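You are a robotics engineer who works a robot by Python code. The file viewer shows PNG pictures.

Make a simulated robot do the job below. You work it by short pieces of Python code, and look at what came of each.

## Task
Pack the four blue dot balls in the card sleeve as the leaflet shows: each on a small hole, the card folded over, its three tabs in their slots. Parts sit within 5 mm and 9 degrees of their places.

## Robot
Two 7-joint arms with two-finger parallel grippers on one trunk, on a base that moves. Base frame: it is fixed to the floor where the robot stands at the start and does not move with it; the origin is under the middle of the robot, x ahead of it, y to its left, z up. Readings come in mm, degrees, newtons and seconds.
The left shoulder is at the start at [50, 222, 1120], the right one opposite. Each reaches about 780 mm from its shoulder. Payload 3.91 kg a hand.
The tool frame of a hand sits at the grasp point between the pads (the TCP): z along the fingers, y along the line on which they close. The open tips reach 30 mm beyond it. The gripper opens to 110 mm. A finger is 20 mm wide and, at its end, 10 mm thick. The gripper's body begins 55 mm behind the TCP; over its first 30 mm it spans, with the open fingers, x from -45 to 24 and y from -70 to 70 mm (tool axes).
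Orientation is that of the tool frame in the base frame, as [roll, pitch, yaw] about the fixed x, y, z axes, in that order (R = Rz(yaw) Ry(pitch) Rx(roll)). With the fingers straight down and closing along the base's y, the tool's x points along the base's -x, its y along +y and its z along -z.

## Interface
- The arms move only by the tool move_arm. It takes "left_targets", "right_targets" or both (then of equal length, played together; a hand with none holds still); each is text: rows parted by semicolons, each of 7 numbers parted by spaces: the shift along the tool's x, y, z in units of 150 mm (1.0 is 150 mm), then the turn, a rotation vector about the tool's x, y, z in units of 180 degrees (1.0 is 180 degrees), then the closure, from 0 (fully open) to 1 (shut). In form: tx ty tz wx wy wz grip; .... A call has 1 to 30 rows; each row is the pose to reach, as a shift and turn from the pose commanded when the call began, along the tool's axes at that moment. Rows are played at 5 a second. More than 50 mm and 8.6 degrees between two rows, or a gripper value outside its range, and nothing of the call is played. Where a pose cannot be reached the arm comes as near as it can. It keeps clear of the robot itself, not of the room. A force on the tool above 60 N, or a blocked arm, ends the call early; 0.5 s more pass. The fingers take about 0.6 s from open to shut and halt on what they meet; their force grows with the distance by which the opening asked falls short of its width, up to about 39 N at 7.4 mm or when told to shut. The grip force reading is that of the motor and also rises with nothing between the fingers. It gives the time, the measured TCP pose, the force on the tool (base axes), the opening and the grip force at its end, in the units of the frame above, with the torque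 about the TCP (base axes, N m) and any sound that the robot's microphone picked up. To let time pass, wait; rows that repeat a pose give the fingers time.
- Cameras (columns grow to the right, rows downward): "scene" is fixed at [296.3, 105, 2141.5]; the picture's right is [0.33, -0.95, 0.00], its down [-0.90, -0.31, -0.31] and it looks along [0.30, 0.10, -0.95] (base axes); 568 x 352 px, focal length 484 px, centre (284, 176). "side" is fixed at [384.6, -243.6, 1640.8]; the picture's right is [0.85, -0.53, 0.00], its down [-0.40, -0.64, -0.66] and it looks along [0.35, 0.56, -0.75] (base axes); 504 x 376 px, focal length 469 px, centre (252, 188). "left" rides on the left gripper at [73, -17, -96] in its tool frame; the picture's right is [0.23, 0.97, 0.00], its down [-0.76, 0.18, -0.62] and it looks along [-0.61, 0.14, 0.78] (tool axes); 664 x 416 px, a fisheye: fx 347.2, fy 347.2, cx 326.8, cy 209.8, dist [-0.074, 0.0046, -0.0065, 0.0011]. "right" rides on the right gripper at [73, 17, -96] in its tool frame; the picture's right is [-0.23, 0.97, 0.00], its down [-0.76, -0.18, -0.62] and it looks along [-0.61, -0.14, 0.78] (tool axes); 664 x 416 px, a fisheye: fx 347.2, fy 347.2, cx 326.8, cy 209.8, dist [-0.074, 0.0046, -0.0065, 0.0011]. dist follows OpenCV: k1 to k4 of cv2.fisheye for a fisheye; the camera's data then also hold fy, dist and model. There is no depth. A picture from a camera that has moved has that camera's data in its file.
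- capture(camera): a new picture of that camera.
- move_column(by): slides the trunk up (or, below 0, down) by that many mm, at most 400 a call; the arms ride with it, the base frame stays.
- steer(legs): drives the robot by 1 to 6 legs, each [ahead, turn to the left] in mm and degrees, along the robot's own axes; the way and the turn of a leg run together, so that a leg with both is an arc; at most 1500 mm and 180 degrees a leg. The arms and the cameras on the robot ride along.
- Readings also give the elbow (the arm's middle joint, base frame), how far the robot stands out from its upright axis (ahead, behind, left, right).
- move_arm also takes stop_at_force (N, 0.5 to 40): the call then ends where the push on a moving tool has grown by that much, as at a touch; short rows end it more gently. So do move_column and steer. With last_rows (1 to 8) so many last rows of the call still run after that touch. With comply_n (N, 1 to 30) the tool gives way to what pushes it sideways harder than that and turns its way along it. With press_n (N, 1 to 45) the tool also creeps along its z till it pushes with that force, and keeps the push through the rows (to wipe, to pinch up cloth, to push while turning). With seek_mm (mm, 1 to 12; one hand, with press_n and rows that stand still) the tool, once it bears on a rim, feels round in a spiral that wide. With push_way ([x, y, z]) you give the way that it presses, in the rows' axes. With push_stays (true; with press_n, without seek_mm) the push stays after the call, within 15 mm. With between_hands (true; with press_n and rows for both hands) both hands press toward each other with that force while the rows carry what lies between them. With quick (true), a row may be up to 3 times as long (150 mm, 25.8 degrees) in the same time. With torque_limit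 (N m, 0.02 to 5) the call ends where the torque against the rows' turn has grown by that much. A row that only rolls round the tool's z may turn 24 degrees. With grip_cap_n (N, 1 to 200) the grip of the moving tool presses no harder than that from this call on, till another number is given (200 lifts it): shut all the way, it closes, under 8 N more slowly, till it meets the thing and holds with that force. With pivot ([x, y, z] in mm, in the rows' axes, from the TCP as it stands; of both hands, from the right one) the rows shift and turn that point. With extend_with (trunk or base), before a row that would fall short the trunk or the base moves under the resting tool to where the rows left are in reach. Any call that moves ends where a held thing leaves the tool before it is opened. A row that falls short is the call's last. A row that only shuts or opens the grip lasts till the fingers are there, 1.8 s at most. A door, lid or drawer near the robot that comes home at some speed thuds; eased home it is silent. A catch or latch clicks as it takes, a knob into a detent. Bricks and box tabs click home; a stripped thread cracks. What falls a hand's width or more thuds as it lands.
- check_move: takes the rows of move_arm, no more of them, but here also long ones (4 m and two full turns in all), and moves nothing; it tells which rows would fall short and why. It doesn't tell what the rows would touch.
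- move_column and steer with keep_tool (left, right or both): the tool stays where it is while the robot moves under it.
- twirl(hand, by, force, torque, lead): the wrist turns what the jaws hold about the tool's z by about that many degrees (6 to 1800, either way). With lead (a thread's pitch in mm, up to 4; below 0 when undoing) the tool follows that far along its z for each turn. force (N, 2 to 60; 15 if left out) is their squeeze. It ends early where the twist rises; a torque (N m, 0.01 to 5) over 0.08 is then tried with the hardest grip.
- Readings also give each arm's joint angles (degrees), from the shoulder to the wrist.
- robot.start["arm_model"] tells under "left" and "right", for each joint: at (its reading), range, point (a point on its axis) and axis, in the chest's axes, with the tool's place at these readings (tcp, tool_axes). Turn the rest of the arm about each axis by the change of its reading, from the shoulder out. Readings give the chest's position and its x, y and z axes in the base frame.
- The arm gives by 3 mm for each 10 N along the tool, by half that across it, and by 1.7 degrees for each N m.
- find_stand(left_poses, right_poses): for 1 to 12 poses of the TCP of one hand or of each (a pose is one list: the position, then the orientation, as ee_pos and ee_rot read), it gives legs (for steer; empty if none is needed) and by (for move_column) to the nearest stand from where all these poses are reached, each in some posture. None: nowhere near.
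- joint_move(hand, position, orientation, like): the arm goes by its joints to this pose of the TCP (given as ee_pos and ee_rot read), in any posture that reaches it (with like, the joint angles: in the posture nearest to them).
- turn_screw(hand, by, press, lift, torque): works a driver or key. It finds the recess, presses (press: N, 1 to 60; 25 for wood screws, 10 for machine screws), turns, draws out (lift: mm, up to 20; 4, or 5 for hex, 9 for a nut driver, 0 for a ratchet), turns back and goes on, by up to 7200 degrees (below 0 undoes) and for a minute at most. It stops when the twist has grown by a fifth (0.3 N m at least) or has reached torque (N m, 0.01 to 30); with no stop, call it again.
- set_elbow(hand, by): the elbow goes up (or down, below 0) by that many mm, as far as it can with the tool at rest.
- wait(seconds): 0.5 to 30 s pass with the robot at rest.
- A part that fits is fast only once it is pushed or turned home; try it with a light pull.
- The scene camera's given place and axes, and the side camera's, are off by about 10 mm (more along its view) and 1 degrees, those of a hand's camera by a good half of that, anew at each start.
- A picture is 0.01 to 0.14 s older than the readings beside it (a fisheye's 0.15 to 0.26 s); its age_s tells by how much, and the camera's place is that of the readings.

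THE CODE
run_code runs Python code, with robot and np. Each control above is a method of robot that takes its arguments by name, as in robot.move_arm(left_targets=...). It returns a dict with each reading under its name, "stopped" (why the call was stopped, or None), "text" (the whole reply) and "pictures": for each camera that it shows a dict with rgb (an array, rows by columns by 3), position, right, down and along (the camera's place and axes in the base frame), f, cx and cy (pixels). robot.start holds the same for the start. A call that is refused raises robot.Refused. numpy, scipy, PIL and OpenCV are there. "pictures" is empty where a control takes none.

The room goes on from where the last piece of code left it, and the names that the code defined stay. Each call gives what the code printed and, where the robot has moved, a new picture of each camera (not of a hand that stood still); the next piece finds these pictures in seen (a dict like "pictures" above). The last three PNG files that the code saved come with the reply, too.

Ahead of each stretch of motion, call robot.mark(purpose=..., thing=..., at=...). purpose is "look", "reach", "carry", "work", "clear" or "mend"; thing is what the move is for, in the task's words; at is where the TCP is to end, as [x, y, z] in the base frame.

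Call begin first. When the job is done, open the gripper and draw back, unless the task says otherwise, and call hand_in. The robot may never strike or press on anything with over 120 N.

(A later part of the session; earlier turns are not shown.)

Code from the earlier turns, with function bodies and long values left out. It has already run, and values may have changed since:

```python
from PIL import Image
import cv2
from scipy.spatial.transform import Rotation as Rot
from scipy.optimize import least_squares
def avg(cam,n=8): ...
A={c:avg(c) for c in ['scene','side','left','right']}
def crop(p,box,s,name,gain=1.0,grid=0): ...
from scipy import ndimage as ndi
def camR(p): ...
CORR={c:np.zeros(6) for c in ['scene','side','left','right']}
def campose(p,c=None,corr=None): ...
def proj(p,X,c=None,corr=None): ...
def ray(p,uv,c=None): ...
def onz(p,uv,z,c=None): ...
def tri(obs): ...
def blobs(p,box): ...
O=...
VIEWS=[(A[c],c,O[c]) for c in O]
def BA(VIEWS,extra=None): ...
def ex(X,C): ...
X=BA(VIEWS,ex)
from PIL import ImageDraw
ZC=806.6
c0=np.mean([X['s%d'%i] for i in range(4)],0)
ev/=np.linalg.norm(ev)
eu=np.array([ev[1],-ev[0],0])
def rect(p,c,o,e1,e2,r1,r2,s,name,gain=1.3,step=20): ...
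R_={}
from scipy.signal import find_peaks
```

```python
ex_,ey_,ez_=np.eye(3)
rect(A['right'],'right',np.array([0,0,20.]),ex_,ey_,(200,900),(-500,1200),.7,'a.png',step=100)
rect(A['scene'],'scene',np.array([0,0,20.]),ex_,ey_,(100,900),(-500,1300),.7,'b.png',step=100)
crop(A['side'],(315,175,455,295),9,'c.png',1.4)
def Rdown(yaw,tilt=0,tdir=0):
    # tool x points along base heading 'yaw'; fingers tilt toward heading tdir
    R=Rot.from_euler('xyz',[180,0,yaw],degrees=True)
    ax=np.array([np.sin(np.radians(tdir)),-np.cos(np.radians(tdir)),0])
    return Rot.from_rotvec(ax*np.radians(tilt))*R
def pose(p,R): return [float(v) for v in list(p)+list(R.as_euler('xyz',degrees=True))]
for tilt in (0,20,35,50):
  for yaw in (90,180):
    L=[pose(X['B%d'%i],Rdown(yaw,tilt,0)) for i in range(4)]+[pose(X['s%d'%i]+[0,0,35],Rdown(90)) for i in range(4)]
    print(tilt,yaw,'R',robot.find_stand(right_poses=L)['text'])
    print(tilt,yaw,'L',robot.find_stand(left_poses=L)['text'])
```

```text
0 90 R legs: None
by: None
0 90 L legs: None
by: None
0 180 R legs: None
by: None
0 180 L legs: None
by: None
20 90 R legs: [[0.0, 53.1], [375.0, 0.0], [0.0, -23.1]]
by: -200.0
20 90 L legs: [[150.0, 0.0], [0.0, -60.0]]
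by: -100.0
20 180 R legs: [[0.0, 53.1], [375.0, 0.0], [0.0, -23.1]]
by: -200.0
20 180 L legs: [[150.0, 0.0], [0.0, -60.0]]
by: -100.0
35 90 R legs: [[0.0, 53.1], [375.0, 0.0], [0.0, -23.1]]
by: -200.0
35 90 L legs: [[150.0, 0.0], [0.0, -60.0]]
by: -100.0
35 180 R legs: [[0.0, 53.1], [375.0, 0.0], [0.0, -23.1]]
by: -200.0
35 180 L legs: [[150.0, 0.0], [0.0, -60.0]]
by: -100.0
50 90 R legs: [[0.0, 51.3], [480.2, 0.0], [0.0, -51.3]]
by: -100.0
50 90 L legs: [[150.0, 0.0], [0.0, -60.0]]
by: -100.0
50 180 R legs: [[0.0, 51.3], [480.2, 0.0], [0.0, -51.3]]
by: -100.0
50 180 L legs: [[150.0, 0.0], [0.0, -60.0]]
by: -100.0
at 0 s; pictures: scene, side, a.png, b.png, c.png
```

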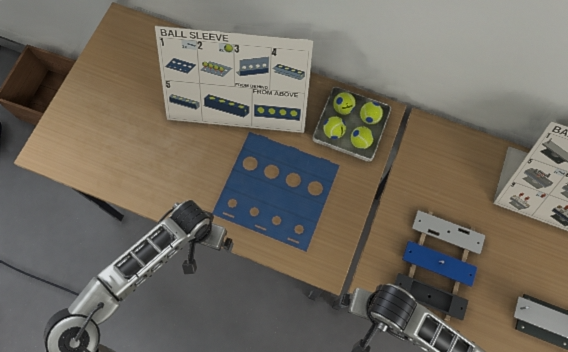

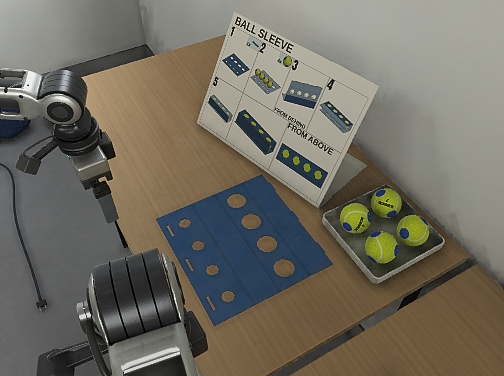

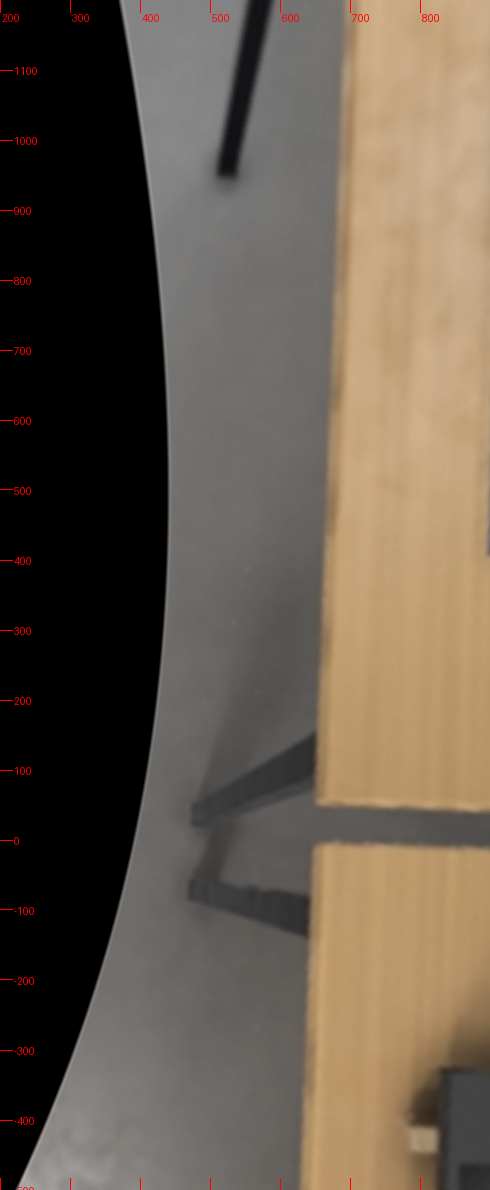

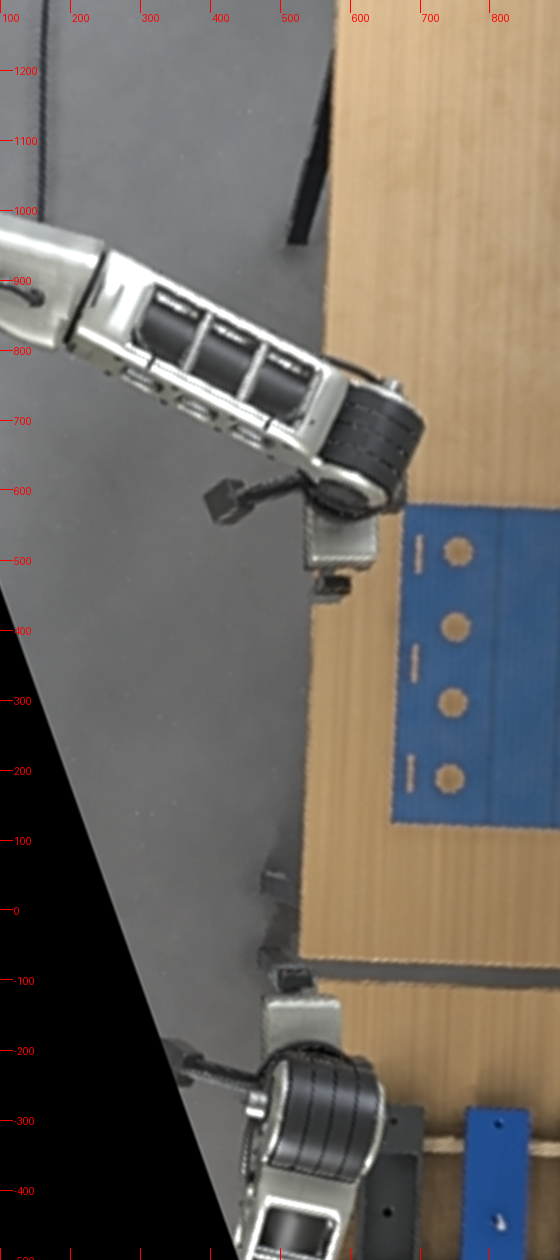

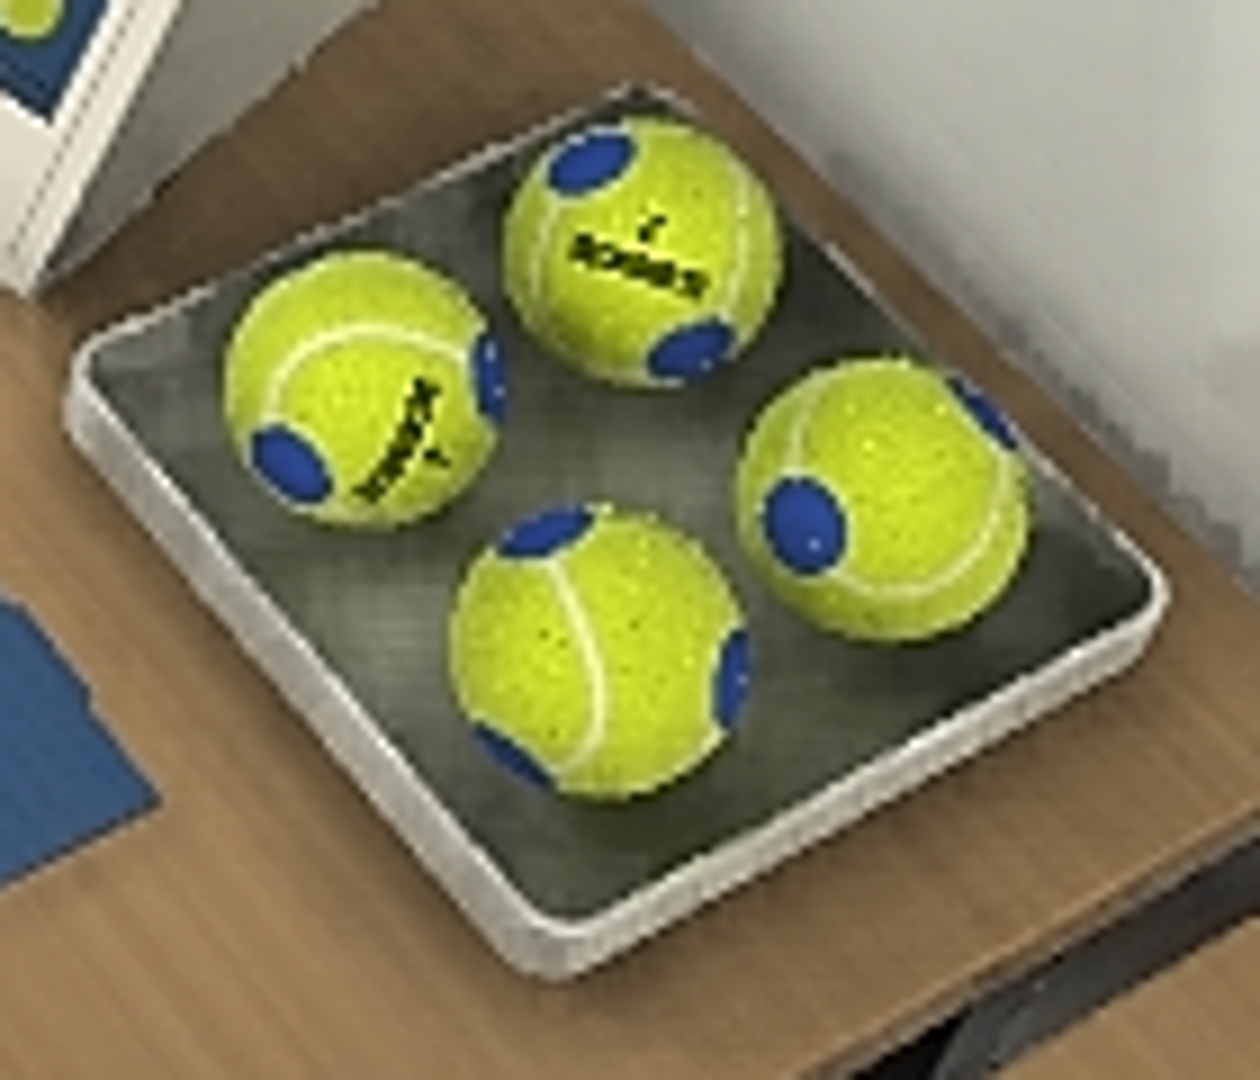

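```python
AM=robot.start['arm_model']
def fk(h,q):
    m=AM[h]; R=np.eye(3); t=np.zeros(3); pts=[]; axs=[]
    for i in range(7):
        p=np.array(m['point'][i]); a=np.array(m['axis'][i]); a=a/np.linalg.norm(a)
        pts.append(R@p+t); axs.append(R@a)
        th=np.radians(q[i]-m['at'][i]); K=np.array([[0,-a[2],a[1]],[a[2],0,-a[0]],[-a[1],a[0],0]])
        Ri=np.eye(3)+np.sin(th)*K+(1-np.cos(th))*K@K
        t=t+R@(p-Ri@p); R=R@Ri
    return R@np.array(m['tcp'])+t, R@np.array(m['tool_axes']).T, np.array(pts), np.array(axs)
def ik(h,p,R,stand,q0,wq=.02,iters=60):
    Rc=Rot.from_euler('z',stand[3],degrees=True).as_matrix(); pc=Rc.T@(np.array(p)-np.array(stand[:3])); Rt=Rc.T@R.as_matrix()
    rg=np.array(AM[h]['range']); q=np.clip(np.array(q0,float),rg[:,0]+1,rg[:,1]-1)
    for it in range(iters):
        t,Rr,pts,axs=fk(h,q); e=np.r_[(pc-t)/300,Rot.from_matrix(Rt@Rr.T).as_rotvec()]
        J=np.r_[np.cross(axs,t-pts).T/300,axs.T]; Ji=J.T@np.linalg.inv(J@J.T+1e-3*np.eye(6))
        g=np.maximum(0,rg[:,0]+20-q)-np.maximum(0,q-rg[:,1]+20)
        dq=np.degrees(Ji@e)+(np.eye(7)-Ji@J)@g*(.15 if it<iters-8 else 0); dq*=min(1,15/max(1e-6,abs(dq).max()))
        q=np.clip(q+dq,rg[:,0],rg[:,1])
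        if abs(dq).max()<.05: break
    t,Rr,pts,axs=fk(h,q); err=np.linalg.norm(pc-t)+np.degrees(Rot.from_matrix(Rt@Rr.T).magnitude())
    return q,err,Rc@pts[3]+np.array(stand[:3]),np.minimum(q-rg[:,0],rg[:,1]-q).min()
ZT=803.6
def C(u,v,w): return np.array([c0[0],c0[1],ZT])+u*eu+v*ev+w*ez_
def chain(t1,t2,t3):
    d=lambda a:np.array([np.cos(np.radians(a)),np.sin(np.radians(a))])
    h1=np.array([35.6,1.5]); h2=h1+58.4*d(t1); h3=h2+71.2*d(t1+t2); return h1,h2,h3,d(t1+t2+t3)
def Bpose(t1,t2,t3,al=12,s=14,eng=15):
    h1,h2,h3,d=chain(t1,t2,t3); r=d[0]*eu+d[1]*ez_; a=np.radians(al)
    z=-ev*np.cos(a)+r*np.sin(a); x=-r*np.cos(a)-ev*np.sin(a); g=h3+s*d
    return C(g[0],144.5,g[1])+z*(eng-30),Rot.from_matrix(np.c_[x,np.cross(z,x),z])
def Apose(t1,v=-68.2,yaw=180):
    R0=Rdown(yaw+np.degrees(np.arctan2(eu[1],eu[0]))); Q=Rot.from_rotvec(-ev*np.radians(t1)); h=C(35.6,v,1.5)
    return h+Q.apply(C(129.6,v,30)-h),Q*R0
def follow(h,poses,stand,q,show=True):
    Rc=Rot.from_euler('z',stand[3],degrees=True); t,Rr,_,_=fk(h,q); p0=Rc.apply(t)+np.array(stand[:3]); R0=Rc*Rot.from_matrix(Rr)
    for nm,(p,R) in poses:
        rv=(R*R0.inv()).as_rotvec(); n=int(max(np.linalg.norm(p-p0)/60,np.degrees(np.linalg.norm(rv))/15))+1; me=0
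        for k in range(1,n+1):
            q,err,el,mg=ik(h,p0+(p-p0)*k/n,Rot.from_rotvec(rv*k/n)*R0,stand,q,iters=20); me=max(me,err)
        if show: print('  ',nm,np.round(q),'err %.0f/%.0f'%(err,me),'elbow',np.round(el),'margin %.0f'%mg)
        p0,R0=p,R
    return q
qR=robot.start['right_joint angles']; qL=robot.start['left_joint angles']
def pickpose(B,yaw,tilt): 
    R=Rdown(yaw,tilt,0); return B-R.apply([0,0,18]),R
for stand in [(270,375,1050,0),(250,340,1050,5)]:
    print(stand)
    for yaw,yp in ((135,115),(225,245)):
        follow('right',[('B2',pickpose(X['B2'],yaw,25)),('s0',pickpose(C(0,102,34),yp,0)),('B0',pickpose(X['B0'],yaw,35)),('s2',pickpose(C(0,-34,34),yp,0)),('B1',pickpose(X['B1'],yaw,35)),('s3',pickpose(C(0,-102,34),yp,0)),('pinch',Apose(0)),('30',Apose(30)),('60',Apose(60))],stand,qR)
for stand in [(270,375,1200,0),(150,375,1120,0)]:
    print(stand)
    follow('right',[('pinch',Apose(0)),('30',Apose(30)),('60',Apose(60)),('70',Apose(70))],stand,qR)
    follow('left',[(str(a),Bpose(*a)) for a in [(60,0,0),(90,0,0),(90,45,0),(90,65,30),(90,80,60),(90,90,90)]],stand,qL)
    follow('left',[(str(a),Bpose(*a)) for a in [(60,0,0),(90,0,0),(90,45,0),(90,65,30),(90,80,60),(90,90,90)][::-1]],stand,qL)
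crop(A['side'],(0,55,140,235),7,'c.png',1.5)
```

```text
(270, 375, 1050, 0)
   B2 [  87.   37.  -89.   77. -109.   70.  -92.] err 0/0 elbow [ 569.  -11. 1036.] margin 45
   s0 [ 85.  19. -86. 118. -93.  95. -17.] err 0/0 elbow [ 607.   74. 1024.] margin 20
   B0 [  85.   27.  -87.   55. -113.   57. -101.] err 0/0 elbow [ 594.   36. 1026.] margin 50
   s2 [ 85.  49. -86. 133. -92.  93. -31.] err 0/0 elbow [ 530.  -59. 1033.] margin 11
   B1 [  83.   35.  -84.   53. -108.   55. -113.] err 0/0 elbow [ 574.   -1. 1021.] margin 51
   s3 [ 84.  65. -85. 136. -92.  92. -44.] err 0/0 elbow [ 464. -108. 1037.] margin 8
   pinch [  84.   46.  -87.  104.  -94.   90. -120.] err 0/0 elbow [ 539.  -48. 1028.] margin 25
   30 [  87.   57.  -89.  133. -122.   85. -100.] err 0/0 elbow [ 500.  -85. 1041.] margin 11
   60 [  88.   60. -108.  144. -164.   95.  -79.] err 83/83 elbow [ 485.  -95. 1039.] margin 0
   B2 [  97.   36. -106.   77.  -99.   61. -172.] err 8/8 elbow [ 571.   -7. 1076.] margin 0
   s0 [ 105.   17. -105.  118.  -81.   74. -148.] err 0/3 elbow [ 601.   83. 1122.] margin 24
   B0 [  98.   24. -118.   55.  -90.   44. -172.] err 16/16 elbow [ 597.   48. 1081.] margin 0
   s2 [ 120.   42. -123.  133.  -81.   67. -163.] err 0/9 elbow [ 525.  -36. 1156.] margin 9
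   B1 [  96.   33. -113.   53.  -88.   44. -172.] err 29/29 elbow [ 578.    4. 1068.] margin 0
   s3 [ 120.   61. -124.  136.  -85.   75. -172.] err 3/22 elbow [ 465.  -98. 1120.] margin 0
   pinch [ 111.   41. -122.  104.  -79.   69. -121.] err 0/0 elbow [ 544.  -29. 1124.] margin 25
   30 [ 122.   49. -128.  133. -116.   65.  -89.] err 0/0 elbow [ 501.  -63. 1149.] margin 11
   60 [ 113.   52. -133.  144. -163.   90.  -64.] err 86/86 elbow [ 505.  -73. 1114.] margin 0
(250, 340, 1050, 5)
   B2 [  87.   38.  -89.   76. -110.   70.  -89.] err 0/0 elbow [ 579.  -24. 1038.] margin 45
   s0 [ 85.  18. -86. 113. -94.  94. -16.] err 0/0 elbow [ 612.   75. 1025.] margin 21
   B0 [  85.   28.  -88.   54. -113.   58.  -98.] err 0/0 elbow [ 600.   24. 1028.] margin 51
   s2 [ 85.  47. -86. 131. -92.  93. -26.] err 0/0 elbow [ 553.  -62. 1032.] margin 13
   B1 [  83.   38.  -85.   55. -110.   56. -108.] err 0/0 elbow [ 579.  -20. 1023.] margin 53
   s3 [ 84.  63. -85. 135. -92.  92. -38.] err 0/0 elbow [ 493. -119. 1037.] margin 9
   pinch [  84.   46.  -87.  103.  -94.   89. -116.] err 0/0 elbow [ 555.  -59. 1028.] margin 26
   30 [  88.   55.  -90.  132. -122.   87.  -95.] err 0/0 elbow [ 526.  -92. 1043.] margin 12
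   60 [  89.   53. -108.  144. -164.  102.  -74.] err 61/61 elbow [ 531.  -87. 1041.] margin 0
   B2 [  96.   38. -104.   76. -102.   63. -172.] err 5/5 elbow [ 580.  -21. 1070.] margin 0
   s0 [ 101.   17. -102.  113.  -83.   78. -146.] err 0/0 elbow [ 610.   79. 1102.] margin 26
   B0 [  98.   25. -119.   54.  -91.   45. -172.] err 13/13 elbow [ 603.   35. 1081.] margin 0
   s2 [ 120.   40. -124.  131.  -80.   66. -158.] err 0/6 elbow [ 545.  -37. 1160.] margin 13
   B1 [  98.   35. -117.   55.  -88.   44. -172.] err 24/24 elbow [ 584.  -12. 1075.] margin 0
   s3 [ 121.   58. -126.  135.  -84.   73. -169.] err 0/17 elbow [ 493. -106. 1130.] margin 3
   pinch [ 112.   40. -125.  103.  -77.   67. -118.] err 0/0 elbow [ 558.  -36. 1130.] margin 22
   30 [ 123.   47. -129.  132. -115.   66.  -83.] err 0/0 elbow [ 524.  -66. 1157.] margin 12
   60 [ 115.   44. -132.  144. -157.   95.  -55.] err 64/64 elbow [ 546.  -53. 1131.] margin 0
(270, 375, 1200, 0)
   pinch [  72.   41.  -99.   94. -106.   70. -121.] err 0/0 elbow [ 544.  -29. 1125.] margin 45
   30 [  72.   52. -104.  124. -148.   70.  -91.] err 0/0 elbow [ 506.  -71. 1133.] margin 16
   60 [  96.   22. -147.  137. -164.   95.  -30.] err 27/64 elbow [ 599.   49. 1212.] margin 0
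   70 [  94.    5. -147.  137. -164.  112.  -11.] err 89/89 elbow [ 618.  139. 1203.] margin 0
   (60, 0, 0) [-66. 147.  28. 101.  68.  74.  24.] err 238/633 elbow [ 560.  751. 1288.] margin 0
   (90, 0, 0) [-66. 147.  20. 103.  66.  81.  -2.] err 195/227 elbow [ 559.  754. 1286.] margin 0
   (90, 45, 0) [-66. 147.  18. 107.  58.  76. -50.] err 195/197 elbow [ 559.  754. 1286.] margin 0
   (90, 65, 30) [-66. 147.  18. 108.  55.  66. -99.] err 194/196 elbow [ 559.  754. 1286.] margin 0
   (90, 80, 60) [ -66.  147.   17.  111.   62.   57. -149.] err 198/198 elbow [ 559.  754. 1285.] margin 0
   (90, 90, 90) [ -66.  145.   25.  116.   64.   45. -172.] err 198/201 elbow [ 554.  761. 1285.] margin 0
   (90, 90, 90) [-66. 110.  68. 144. 164.  -4.  27.] err 418/418 elbow [ 432.  871. 1242.] margin 0
   (90, 80, 60) [-66. 123.  55. 124. 164. -23.  74.] err 303/373 elbow [ 485.  838. 1261.] margin 0
   (90, 65, 30) [-66. 127.  54. 115. 164. -38. 119.] err 271/290 elbow [ 500.  825. 1267.] margin 0
   (90, 45, 0) [-66. 126.  57. 111. 164. -45. 165.] err 274/274 elbow [ 496.  829. 1267.] margin 0
   (90, 0, 0) [-66. 147.  41.  68. 164. -96. 172.] err 322/322 elbow [ 561.  748. 1291.] margin 0
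   (60, 0, 0) [ -66.  147.   37.   47.  164. -115.  172.] err 442/442 elbow [ 560.  749. 1290.] margin 0
(150, 375, 1120, 0)
   pinch [  81.   28.  -93.   64.  -94.   80. -141.] err 0/0 elbow [ 469.   32. 1075.] margin 31
   30 [  84.   45.  -98.  103. -125.   67. -110.] err 0/0 elbow [ 425.  -42. 1096.] margin 39
   60 [  87.   50. -114.  126. -164.   73.  -76.] err 32/32 elbow [ 403.  -65. 1100.] margin 0
   70 [ 105.   36. -144.  131. -164.   84.  -48.] err 76/76 elbow [ 443.  -13. 1169.] margin 0
   (60, 0, 0) [ -66.  122.   95.  116.  164.  -26. -126.] err 498/498 elbow [ 357.  840. 1192.] margin 0
   (90, 0, 0) [ -66.  128.   81.  100.  164.  -43. -134.] err 325/378 elbow [ 382.  820. 1198.] margin 0
   (90, 45, 0) [ -66.  128.   73.  101.  164.  -49. -172.] err 269/305 elbow [ 384.  819. 1196.] margin 0
   (90, 65, 30) [ -66.  116.   86.  126.  164.  -32. -172.] err 330/330 elbow [ 336.  856. 1179.] margin 0
   (90, 80, 60) [ -66.  111.   91.  138.  163.  -25. -172.] err 375/375 elbow [ 313.  869. 1170.] margin 0
   (90, 90, 90) [ -66.   89.   88.  144.  164.  -13. -172.] err 451/488 elbow [ 214.  895. 1125.] margin 0
   (90, 90, 90) [-66. 126.  65. 114. 164. -25.  54.] err 282/282 elbow [ 375.  829. 1189.] margin 0
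   (90, 80, 60) [-66. 131.  62. 104. 164. -39.  96.] err 241/262 elbow [ 393.  812. 1196.] margin 0
   (90, 65, 30) [-66. 132.  65.  99. 164. -50. 139.] err 237/237 elbow [ 398.  806. 1199.] margin 0
   (90, 45, 0) [-66. 137.  64.  86. 164. -64. 172.] err 238/249 elbow [ 413.  788. 1205.] margin 0
   (90, 0, 0) [ -66.  147.   56.   47.  164. -108.  172.] err 346/346 elbow [ 441.  746. 1215.] margin 0
   (60, 0, 0) [ -66.  147.   63.   30.  164. -115.  172.] err 465/465 elbow [ 441.  744. 1217.] margin 0
at 0 s; pictures: c.png
```

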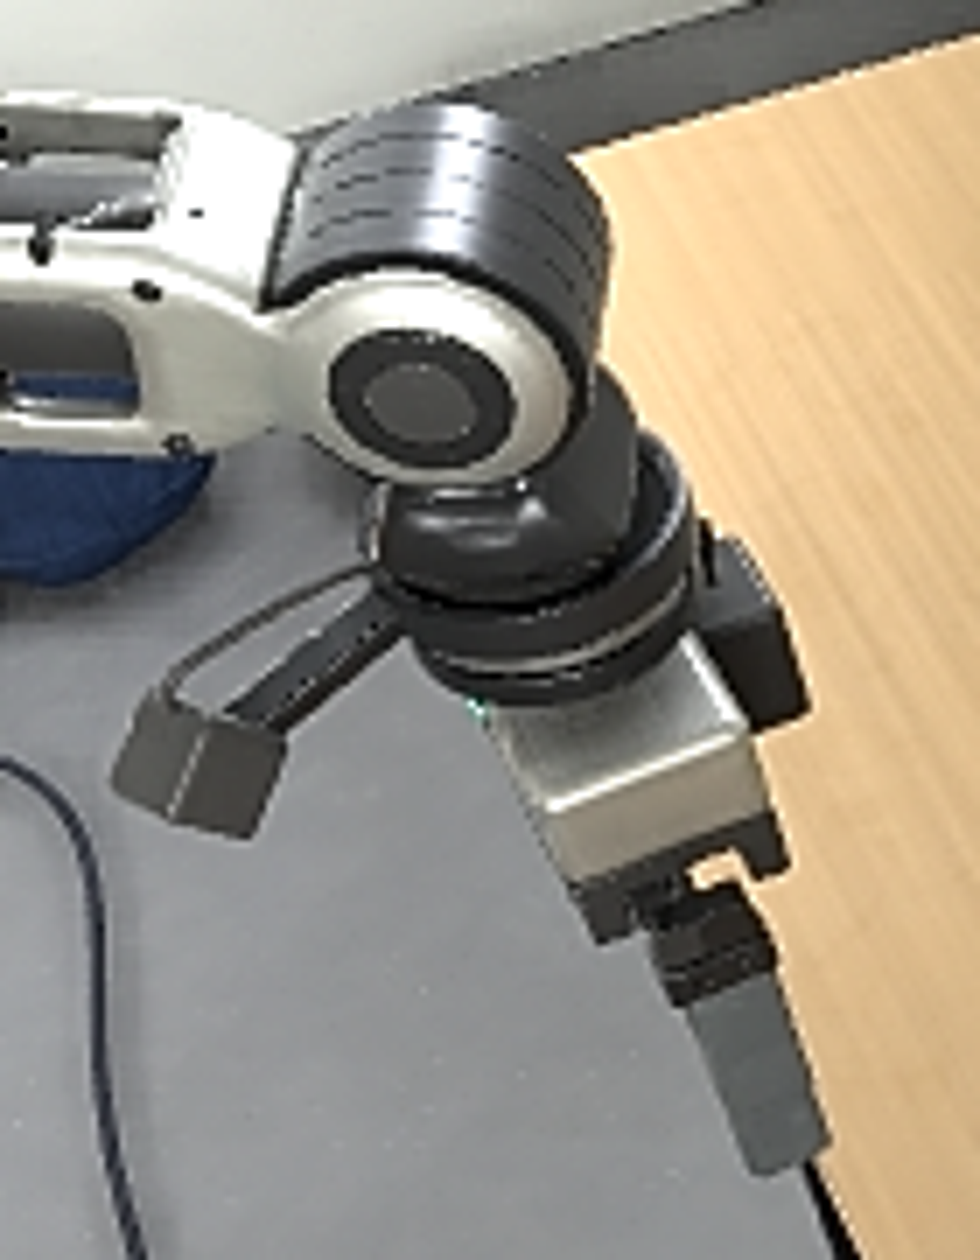

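```python
rng=np.random.default_rng(0)
def sols(h,p,R,stand,n=40):
    rg=np.array(AM[h]['range']); S=[]
    for i in range(n):
        q,err,el,mg=ik(h,p,R,stand,rng.uniform(rg[:,0],rg[:,1]))
        if err<1 and all(abs(q-s[0]).max()>30 for s in S): S.append((q,el,mg))
    return S
seq=[(60,0,0),(90,0,0),(90,45,0),(90,65,30),(90,80,60),(90,90,90)]
for stand in [(260,350,1150,0),(150,350,1100,0)]:
    print(stand)
    for q,el,mg in sols('left',*Bpose(90,45,0),stand):
        print('L',np.round(q),np.round(el),round(mg))
    for yaw in (0,180):
      for v in (-68.2,0,68.2):
        for q,el,mg in sols('right',*Apose(60,v,yaw),stand,14):
            print('R',yaw,v,np.round(q),np.round(el),round(mg))
```

```text
(260, 350, 1150, 0)
L [  3.  33. -24. 105. -51.  73.  44.] [340. 729. 898.] 39
L [  -3.    9.   -1.  105.  109.  -96. -123.] [314. 616. 855.] 19
L [  79.   49. -130.  105.   27.   59.  -19.] [ 510.  787. 1097.] 17
L [ 37.  55. -75. 105. -11.  55.  13.] [ 426.  805. 1005.] 39
L [  82.   47. -135.  105. -149.  -61.  158.] [ 518.  781. 1106.] 12
R 0 -68.2 [ 32.  50. -75. 141. 163.  89.  82.] [423. -89. 978.] 1
R 0 -68.2 [-13.  19. -28. 141. 156.  71.  37.] [266.  38. 869.] 3
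R 0 -68.2 [  71.   48. -115.  141.   -8.  -94.  -73.] [ 508.  -81. 1072.] 3
R 0 -68.2 [-26. -20. -11. 141. -17. -55. 171.] [205. 235. 892.] 1
R 0 0 [  97.   14. -136.  135. -162.  100.  141.] [ 602.   71. 1169.] 2
R 0 0 [  6.  21. -52. 135. 148.  86.  52.] [351.  35. 870.] 9
R 0 0 [  99.   11. -138.  135.   19.  -99.  -37.] [ 603.   82. 1179.] 9
R 0 68.2 [ 101.   -3. -133.  125.   32.  -97.  -33.] [ 604.  160. 1191.] 14
R 0 68.2 [  86.    8. -122.  125. -161.  105.  129.] [ 606.  104. 1118.] 3
R 0 68.2 [ -0.   1. -51. 125. 136.  81.  42.] [320. 136. 852.] 19
R 0 68.2 [ 33.  18. -78. 125. 156. 103.  73.] [470.  56. 909.] 8
R 0 68.2 [  17.   12.  -64.  125.  -34.  -95. -121.] [403.  82. 870.] 19
R 0 68.2 [  72.   15. -111.  125.    7. -109.  -66.] [ 586.   70. 1053.] 6
R 180 -68.2 [ -16.   12.  -24.  141.  156.   68. -152.] [245.  75. 864.] 3
R 180 -68.2 [-26. -20. -11. 141. 163.  55. 171.] [206. 234. 892.] 1
R 180 -68.2 [ 23.  48. -66. 141. -18. -87.  76.] [400. -82. 958.] 3
R 180 -68.2 [-20.   1. -19. 141. -23. -63.  17.] [224. 127. 864.] 3
R 180 0 [ 100.   10. -139.  135. -159.   98.  -34.] [ 604.   90. 1187.] 5
R 180 0 [-17.  -4. -32. 135. -38. -66.  23.] [241. 159. 861.] 9
R 180 0 [  -7.    9.  -40.  135.  144.   76. -143.] [287.  96. 854.] 9
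R 180 0 [  80.   26. -121.  135.    6. -104.  120.] [ 579.   12. 1092.] 9
R 180 68.2 [ 20.  14. -67. 125. -32. -97.  62.] [420.  74. 878.] 18
R 180 68.2 [  93.    3. -128.  125. -154.  102.  -42.] [ 608.  130. 1156.] 10
R 180 68.2 [-10.  -8. -44. 125. -48. -72.  33.] [273. 181. 859.] 15
R 180 68.2 [  36.   18.  -80.  125.  158.  104. -104.] [482.  54. 918.] 6
(150, 350, 1100, 0)
L [ 20.  12.  -7.  87. -67.  92.  61.] [319. 630. 833.] 23
L [ 59.  47. -84.  87.  -1.  63.  19.] [388. 775. 988.] 52
L [  93.   37. -138.   87. -141.  -72.  171.] [ 448.  739. 1098.] 1
L [  20.    6.   -1.   87.  108.  -97. -117.] [319. 604. 828.] 18
L [  87.   41. -128.   87.   31.   69.   -4.] [ 435.  754. 1077.] 19
L [  35.   39.  -47.   87.  149.  -68. -140.] [350. 746. 909.] 15
R 0 -68.2 [ 101.   41. -126.  127.   15.  -75.  -67.] [ 433.  -56. 1133.] 17
R 0 -68.2 [  5. -22.  -3. 127. -18. -70. 170.] [242. 243. 828.] 1
R 0 -68.2 [  29.   35.  -44.  127.   -2.  -82. -125.] [333. -33. 886.] 17
R 0 0 [ 111.   18. -135.  121. -153.   75.  131.] [ 474.   50. 1190.] 11
R 0 0 [ 19.   8. -36. 121. 161.  84.  36.] [312.  96. 825.] 3
R 0 0 [ 62.  34. -82. 121.   6. -90. -96.] [429. -21. 981.] 23
R 0 0 [  33.   22.  -51.  121.   -9.  -89. -125.] [362.  30. 870.] 23
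R 0 68.2 [  80.   19. -101.  112. -163.   91.  102.] [ 482.   48. 1047.] 1
R 0 68.2 [ 17.  -7. -37. 112. 149.  81.  32.] [303. 178. 825.] 15
R 180 -68.2 [  7.  -5. -12. 127. -15. -75.   9.] [255. 158. 808.] 17
R 180 -68.2 [ 47.  45. -66. 127.   4. -82.  73.] [368. -71. 955.] 17
R 180 -68.2 [  5. -23.  -3. 127. 162.  70. 170.] [242. 245. 829.] 0
R 180 0 [ 54.  32. -74. 121.   2. -90.  77.] [415. -15. 950.] 23
R 180 0 [ 21.  10. -37. 121. -18. -85.  39.] [319.  86. 830.] 23
R 180 0 [  94.   29. -116.  121. -160.   83.  -68.] [ 469.   -2. 1110.] 4
R 180 68.2 [ 38.  12. -59. 112. -14. -93.  59.] [391.  84. 875.] 22
R 180 68.2 [  29.    5.  -49.  112.  158.   89. -132.] [355. 118. 845.] 6
R 180 68.2 [  98.   13. -119.  112. -152.   84.  -61.] [ 492.   77. 1130.] 12
at 0 s; pictures: none, as the robot has not moved
```

```python
seq=[(50,0,0),(90,0,0),(90,45,0),(90,65,30),(90,80,60),(90,90,90)]
for stand in [(230,375,1020,5),(225,360,1030,10)]:
    print(stand)
    follow('right',[('B2',pickpose(X['B2'],135,25)),('s0',pickpose(C(0,102,34),115,0)),('B0',pickpose(X['B0'],135,38)),('s2',pickpose(C(0,-34,34),115,0)),('B1',pickpose(X['B1'],135,38)),('s3',pickpose(C(0,-102,34),115,0)),('pinch',Apose(0,0)),('30',Apose(30,0)),('50',Apose(50,0)),('55',Apose(55,0))],stand,qR)
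    follow('left',[(str(a),Bpose(*a,al=10)) for a in seq],stand,[70,47,-90,90,0,63,90])
def toolpose(r,h): return np.array(r[h+'_ee_pos'],float),Rot.from_euler('xyz',r[h+'_ee_rot'],degrees=True)
def boxlines(lo,hi):
    import itertools
    V=np.array(list(itertools.product(*zip(lo,hi))),float)
    return [(V[i],V[j]) for i in range(8) for j in range(i) if bin(i^j).count('1')==1]
def overlay(p,c,lines,box,s,name,gain=1.3,col='red'):
    a=np.clip(p['rgb'].astype(float)*gain,0,255).astype(np.uint8); im=Image.fromarray(a).crop(box); im=im.resize((int(im.width*s),int(im.height*s)),Image.BICUBIC); d=ImageDraw.Draw(im)
    for l in lines:
        l=np.array(l)
        if len(l)==2: l=np.linspace(l[0],l[1],12)
        uv=(proj(p,l,c)-box[:2])*s; d.line([tuple(x) for x in uv],fill=col)
    im.save(name)
p,R=toolpose(robot.start,'left')
Ls=boxlines((-10,55,-55),(10,65,30))+boxlines((-10,-65,-55),(10,-55,30))+boxlines((-45,-70,-85),(24,70,-55))+boxlines((62,-38,-125),(100,0,-87))
Ls=[p+R.apply(np.array(l)) for l in Ls]
overlay(A['side'],'side',Ls,(0,55,140,235),7,'a.png',1.6)
overlay(A['scene'],'scene',Ls,(150,185,250,290),10,'b.png',1.6)
overlay(A['left'],'left',Ls[:24],(0,0,664,416),2,'c.png',1.3)
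```

```text
(230, 375, 1020, 5)
   B2 [  90.   39.  -89.   69. -105.   71.  -98.] err 0/0 elbow [ 557.    8. 1022.] margin 44
   s0 [ 91.  25. -86. 114. -88.  94. -21.] err 0/0 elbow [ 585.   73. 1025.] margin 21
   B0 [  88.   30.  -88.   49. -110.   55. -105.] err 0/0 elbow [ 578.   52. 1009.] margin 47
   s2 [ 91.  54. -86. 129. -86.  94. -35.] err 0/0 elbow [ 509.  -54. 1025.] margin 15
   B1 [  86.   37.  -84.   47. -106.   54. -117.] err 0/0 elbow [ 561.   16. 1004.] margin 45
   s3 [ 91.  69. -85. 131. -86.  94. -48.] err 0/0 elbow [ 449. -100. 1023.] margin 13
   pinch [  88.   39.  -87.   96.  -91.   92. -116.] err 0/0 elbow [ 558.   10. 1014.] margin 23
   30 [  94.   47.  -90.  125. -116.   89.  -95.] err 0/0 elbow [ 535.  -24. 1035.] margin 19
   50 [  94.   47.  -95.  141. -139.   96.  -80.] err 0/0 elbow [ 534.  -25. 1035.] margin 3
   55 [  95.   46.  -99.  144. -145.   99.  -76.] err 0/0 elbow [ 537.  -21. 1038.] margin 0
   (50, 0, 0) [ 73.  37. -90.  85.  10.  45. 106.] err 0/0 elbow [484. 784. 948.] margin 57
   (90, 0, 0) [ 66.  47. -80. 106.   1.  41.  74.] err 0/0 elbow [441. 821. 934.] margin 38
   (90, 45, 0) [ 55.  50. -72. 113. -14.  45.  37.] err 0/0 elbow [414. 830. 907.] margin 31
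   (90, 65, 30) [ 49.  49. -65. 115. -31.  49.   0.] err 0/0 elbow [403. 828. 889.] margin 29
   (90, 80, 60) [ 42.  49. -59. 117. -46.  47. -34.] err 0/0 elbow [388. 826. 873.] margin 27
   (90, 90, 90) [ 35.  49. -53. 120. -57.  44. -67.] err 0/0 elbow [371. 824. 856.] margin 24
(225, 360, 1030, 10)
   B2 [  90.   46.  -90.   74. -107.   71.  -94.] err 0/0 elbow [ 566.   -7. 1029.] margin 44
   s0 [ 89.  29. -86. 116. -89.  94. -18.] err 0/0 elbow [ 601.   74. 1028.] margin 21
   B0 [  87.   37.  -89.   56. -113.   55.  -99.] err 0/0 elbow [ 587.   32. 1017.] margin 51
   s2 [ 90.  58. -86. 131. -88.  93. -32.] err 0/0 elbow [ 527.  -58. 1031.] margin 13
   B1 [  85.   45.  -86.   54. -108.   53. -111.] err 0/0 elbow [ 566.   -6. 1012.] margin 52
   s3 [ 90.  73. -86. 134. -87.  93. -44.] err 0/0 elbow [ 464. -108. 1031.] margin 10
   pinch [  88.   44.  -88.   99.  -92.   91. -113.] err 0/0 elbow [ 571.    1. 1021.] margin 24
   30 [  93.   50.  -91.  127. -118.   89.  -91.] err 0/0 elbow [ 553.  -27. 1041.] margin 17
   50 [  95.   49.  -98.  142. -140.   99.  -76.] err 0/0 elbow [ 557.  -22. 1044.] margin 2
   55 [  96.   47. -103.  144. -146.  102.  -71.] err 9/9 elbow [ 561.  -14. 1049.] margin 0
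   (50, 0, 0) [ 74.  29. -91.  76.   9.  51. 108.] err 0/0 elbow [467. 759. 954.] margin 52
   (90, 0, 0) [ 67.  41. -81.  99.  -1.  47.  75.] err 0/0 elbow [422. 802. 939.] margin 45
   (90, 45, 0) [ 57.  44. -74. 106. -15.  51.  38.] err 0/0 elbow [393. 811. 910.] margin 38
   (90, 65, 30) [ 50.  43. -66. 108. -31.  55.  -1.] err 0/0 elbow [381. 807. 890.] margin 36
   (90, 80, 60) [ 44.  43. -60. 111. -46.  53. -36.] err 0/0 elbow [365. 805. 872.] margin 33
   (90, 90, 90) [ 37.  43. -54. 113. -57.  50. -70.] err 0/0 elbow [347. 800. 853.] margin 31
at 0 s; pictures: a.png, b.png, c.png
```

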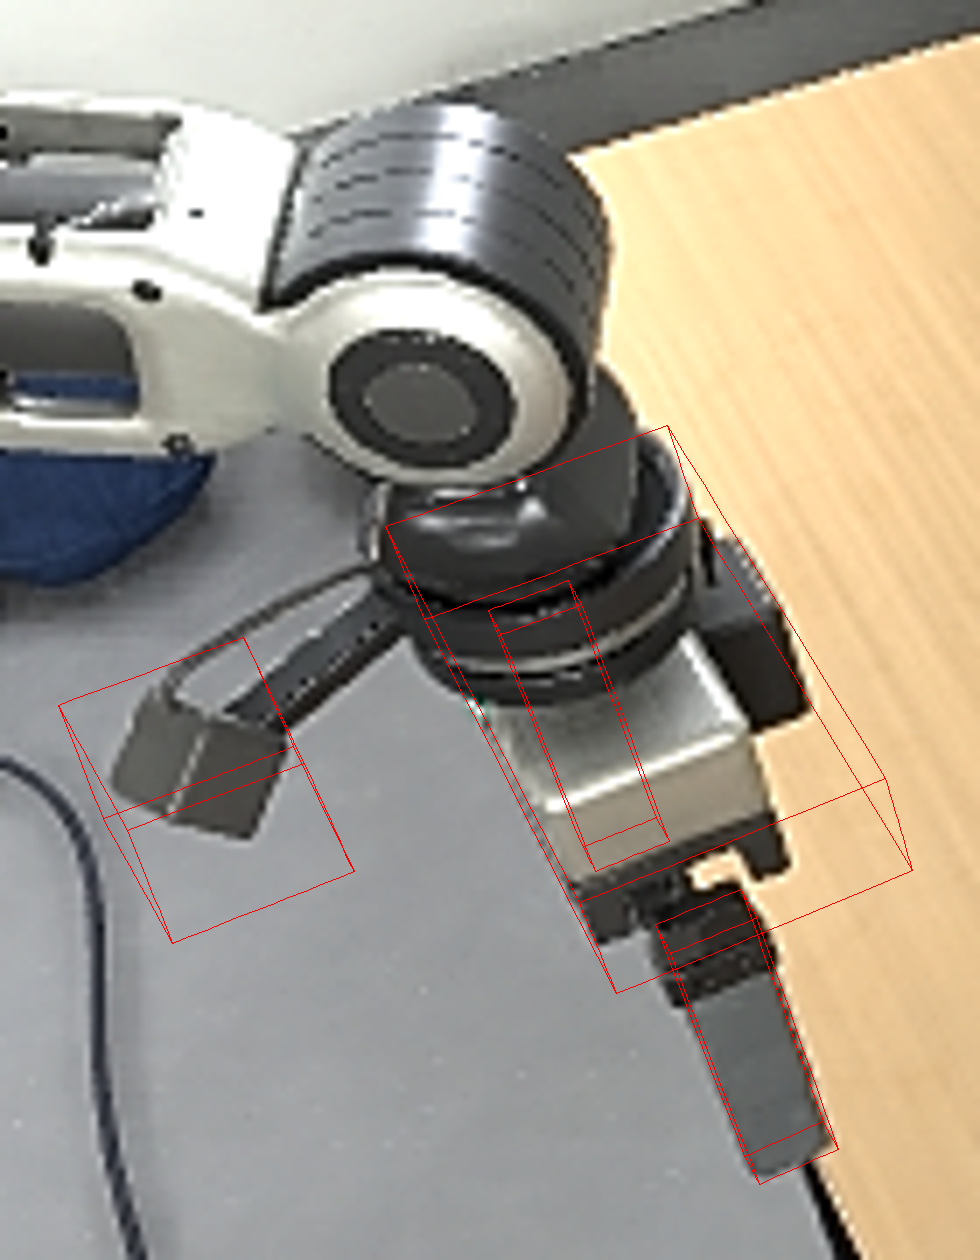

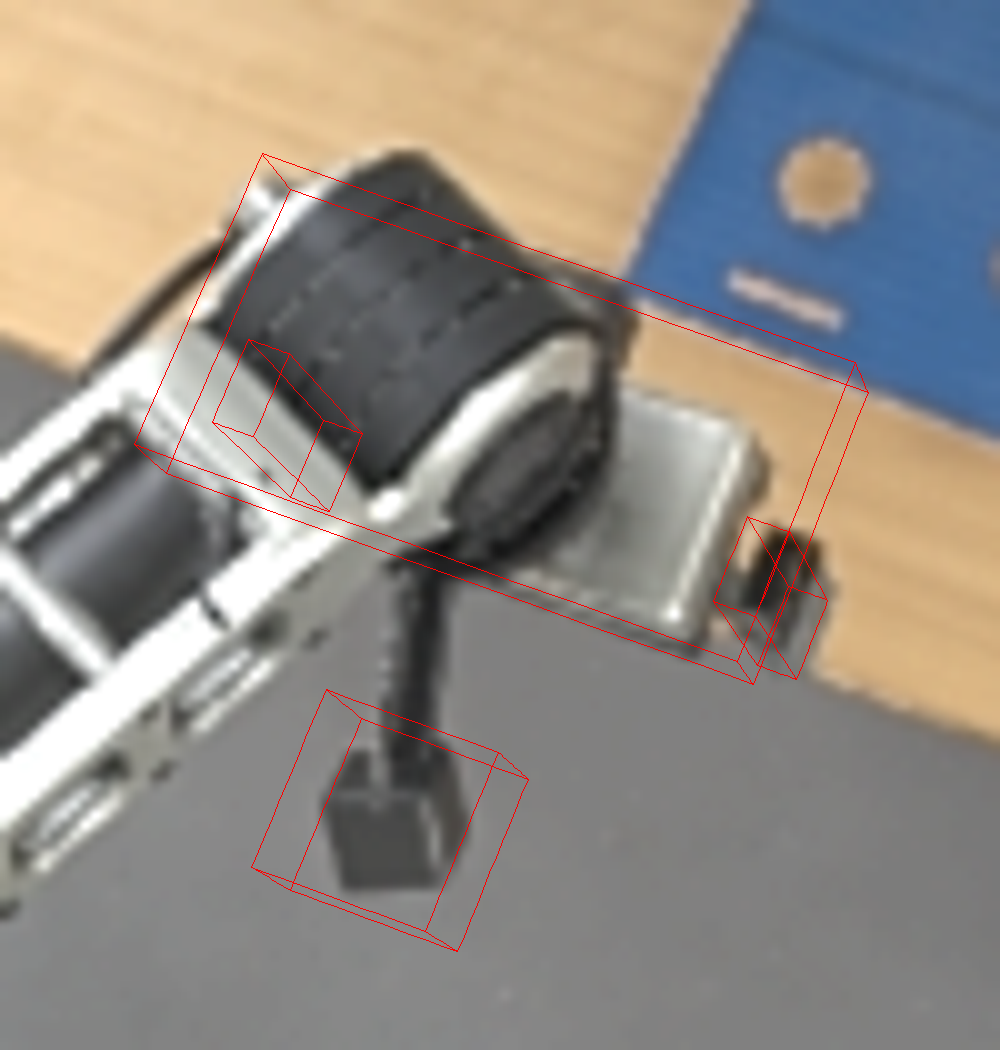

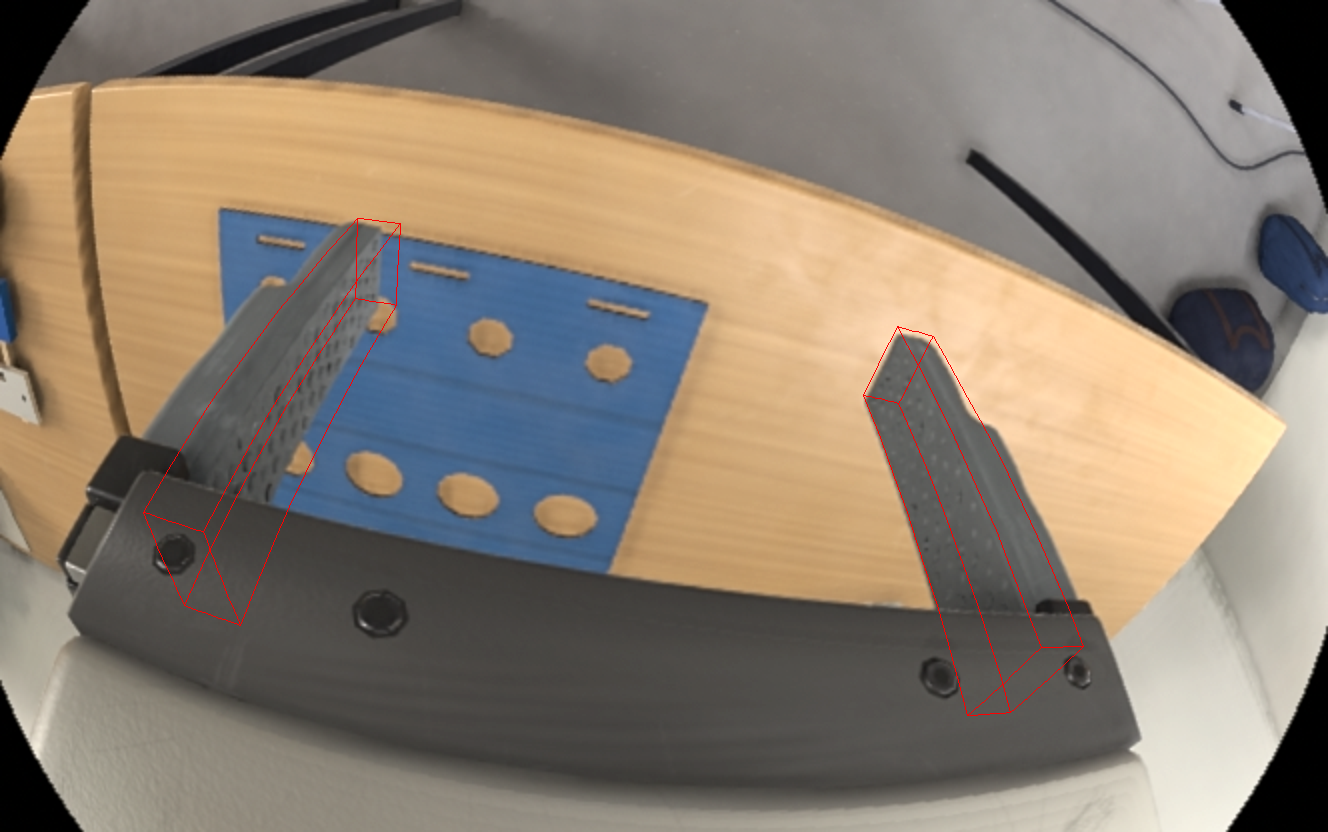

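```python
def simlegs(legs,s=(2.5,.5,.1)):
    x,y,h=s
    for a,t in legs:
        for k in range(100):
            h+=t/200; x+=a/100*np.cos(np.radians(h)); y+=a/100*np.sin(np.radians(h)); h+=t/200
    return np.array([x,y,h])
mk=lambda z:[[60,z[0]],[z[1],0],[60,4.9-z[0]]]
z=least_squares(lambda z:simlegs(mk(z))[:2]-[222,372],[60,330]).x
legs=[[round(float(a),1),round(float(b),1)] for a,b in mk(z)]; print(legs)
robot.mark(purpose='reach',thing='blue dot balls in the tray',at=[625,355,1036])
r=robot.steer(legs=legs); print(r['text'])
if not r['stopped']:
    r=robot.move_column(by=-90); print(r['text'])
```

```text
[[60.0, 67.5], [331.3, 0.0], [60.0, -62.6]]
t: 7.9
left_ee_pos: [651.2, 739.2, 1031.5]
left_ee_rot: [-179.9, 0.0, -177.2]
left_contact_force: [-0.3, -0.6, -0.4]
left_wrist_torque: [0.0, -0.01, 0.03]
left_opening: 110.0
left_grip_force: 0.1
left_joint angles: [-34.2, 127.5, 31.5, 96.1, 119.6, -79.1, 24.1]
left_elbow: [378.4, 825.9, 1267.2]
right_ee_pos: [632.2, 335.0, 1126.7]
right_ee_rot: [179.9, 0.0, -177.3]
right_contact_force: [-0.2, 0.3, 0.1]
right_wrist_torque: [-0.02, 0.01, 0.01]
right_opening: 109.7
right_grip_force: 0.1
right_joint angles: [102.6, 19.2, -67.9, 92.0, -75.9, 115.2, -101.6]
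right_elbow: [574.3, 78.1, 1191.6]
trunk travel left (down, up): [-362.0, 121.0]
robot x, y, heading: [230.2, 367.6, 2.6]
stands out: [483.0, 293.0, 525.0, 369.0]
chest position: [230.3, 367.1, 1119.2]
chest axes: [[0.9988, 0.0481, 0.0001], [-0.0481, 0.9988, -0.0001], [-0.0001, 0.0001, 1.0]]
t: 9.6
left_ee_pos: [651.4, 739.5, 942.0]
left_ee_rot: [-179.9, 0.1, -177.2]
left_contact_force: [0.1, -0.1, -0.1]
left_wrist_torque: [-0.03, 0.0, 0.02]
left_opening: 110.0
left_grip_force: 0.1
left_joint angles: [-34.3, 127.4, 31.6, 96.1, 119.5, -79.1, 24.2]
left_elbow: [381.3, 826.8, 1177.0]
right_ee_pos: [633.0, 333.4, 1037.2]
right_ee_rot: [179.9, 0.0, -177.3]
right_contact_force: [-0.2, -0.4, -0.5]
right_wrist_torque: [-0.04, 0.02, -0.01]
right_opening: 109.7
right_grip_force: 0.1
right_joint angles: [102.6, 19.1, -67.9, 91.9, -75.9, 115.2, -101.7]
right_elbow: [571.8, 83.1, 1101.0]
trunk travel left (down, up): [-272.0, 211.0]
robot x, y, heading: [230.3, 367.6, 2.5]
stands out: [483.0, 293.0, 525.0, 369.0]
chest position: [231.8, 367.8, 1031.2]
chest axes: [[0.9989, 0.0478, 0.0001], [-0.0478, 0.9989, 0.0], [-0.0001, 0.0, 1.0]]
at 10 s; pictures: scene, right, left, side
```

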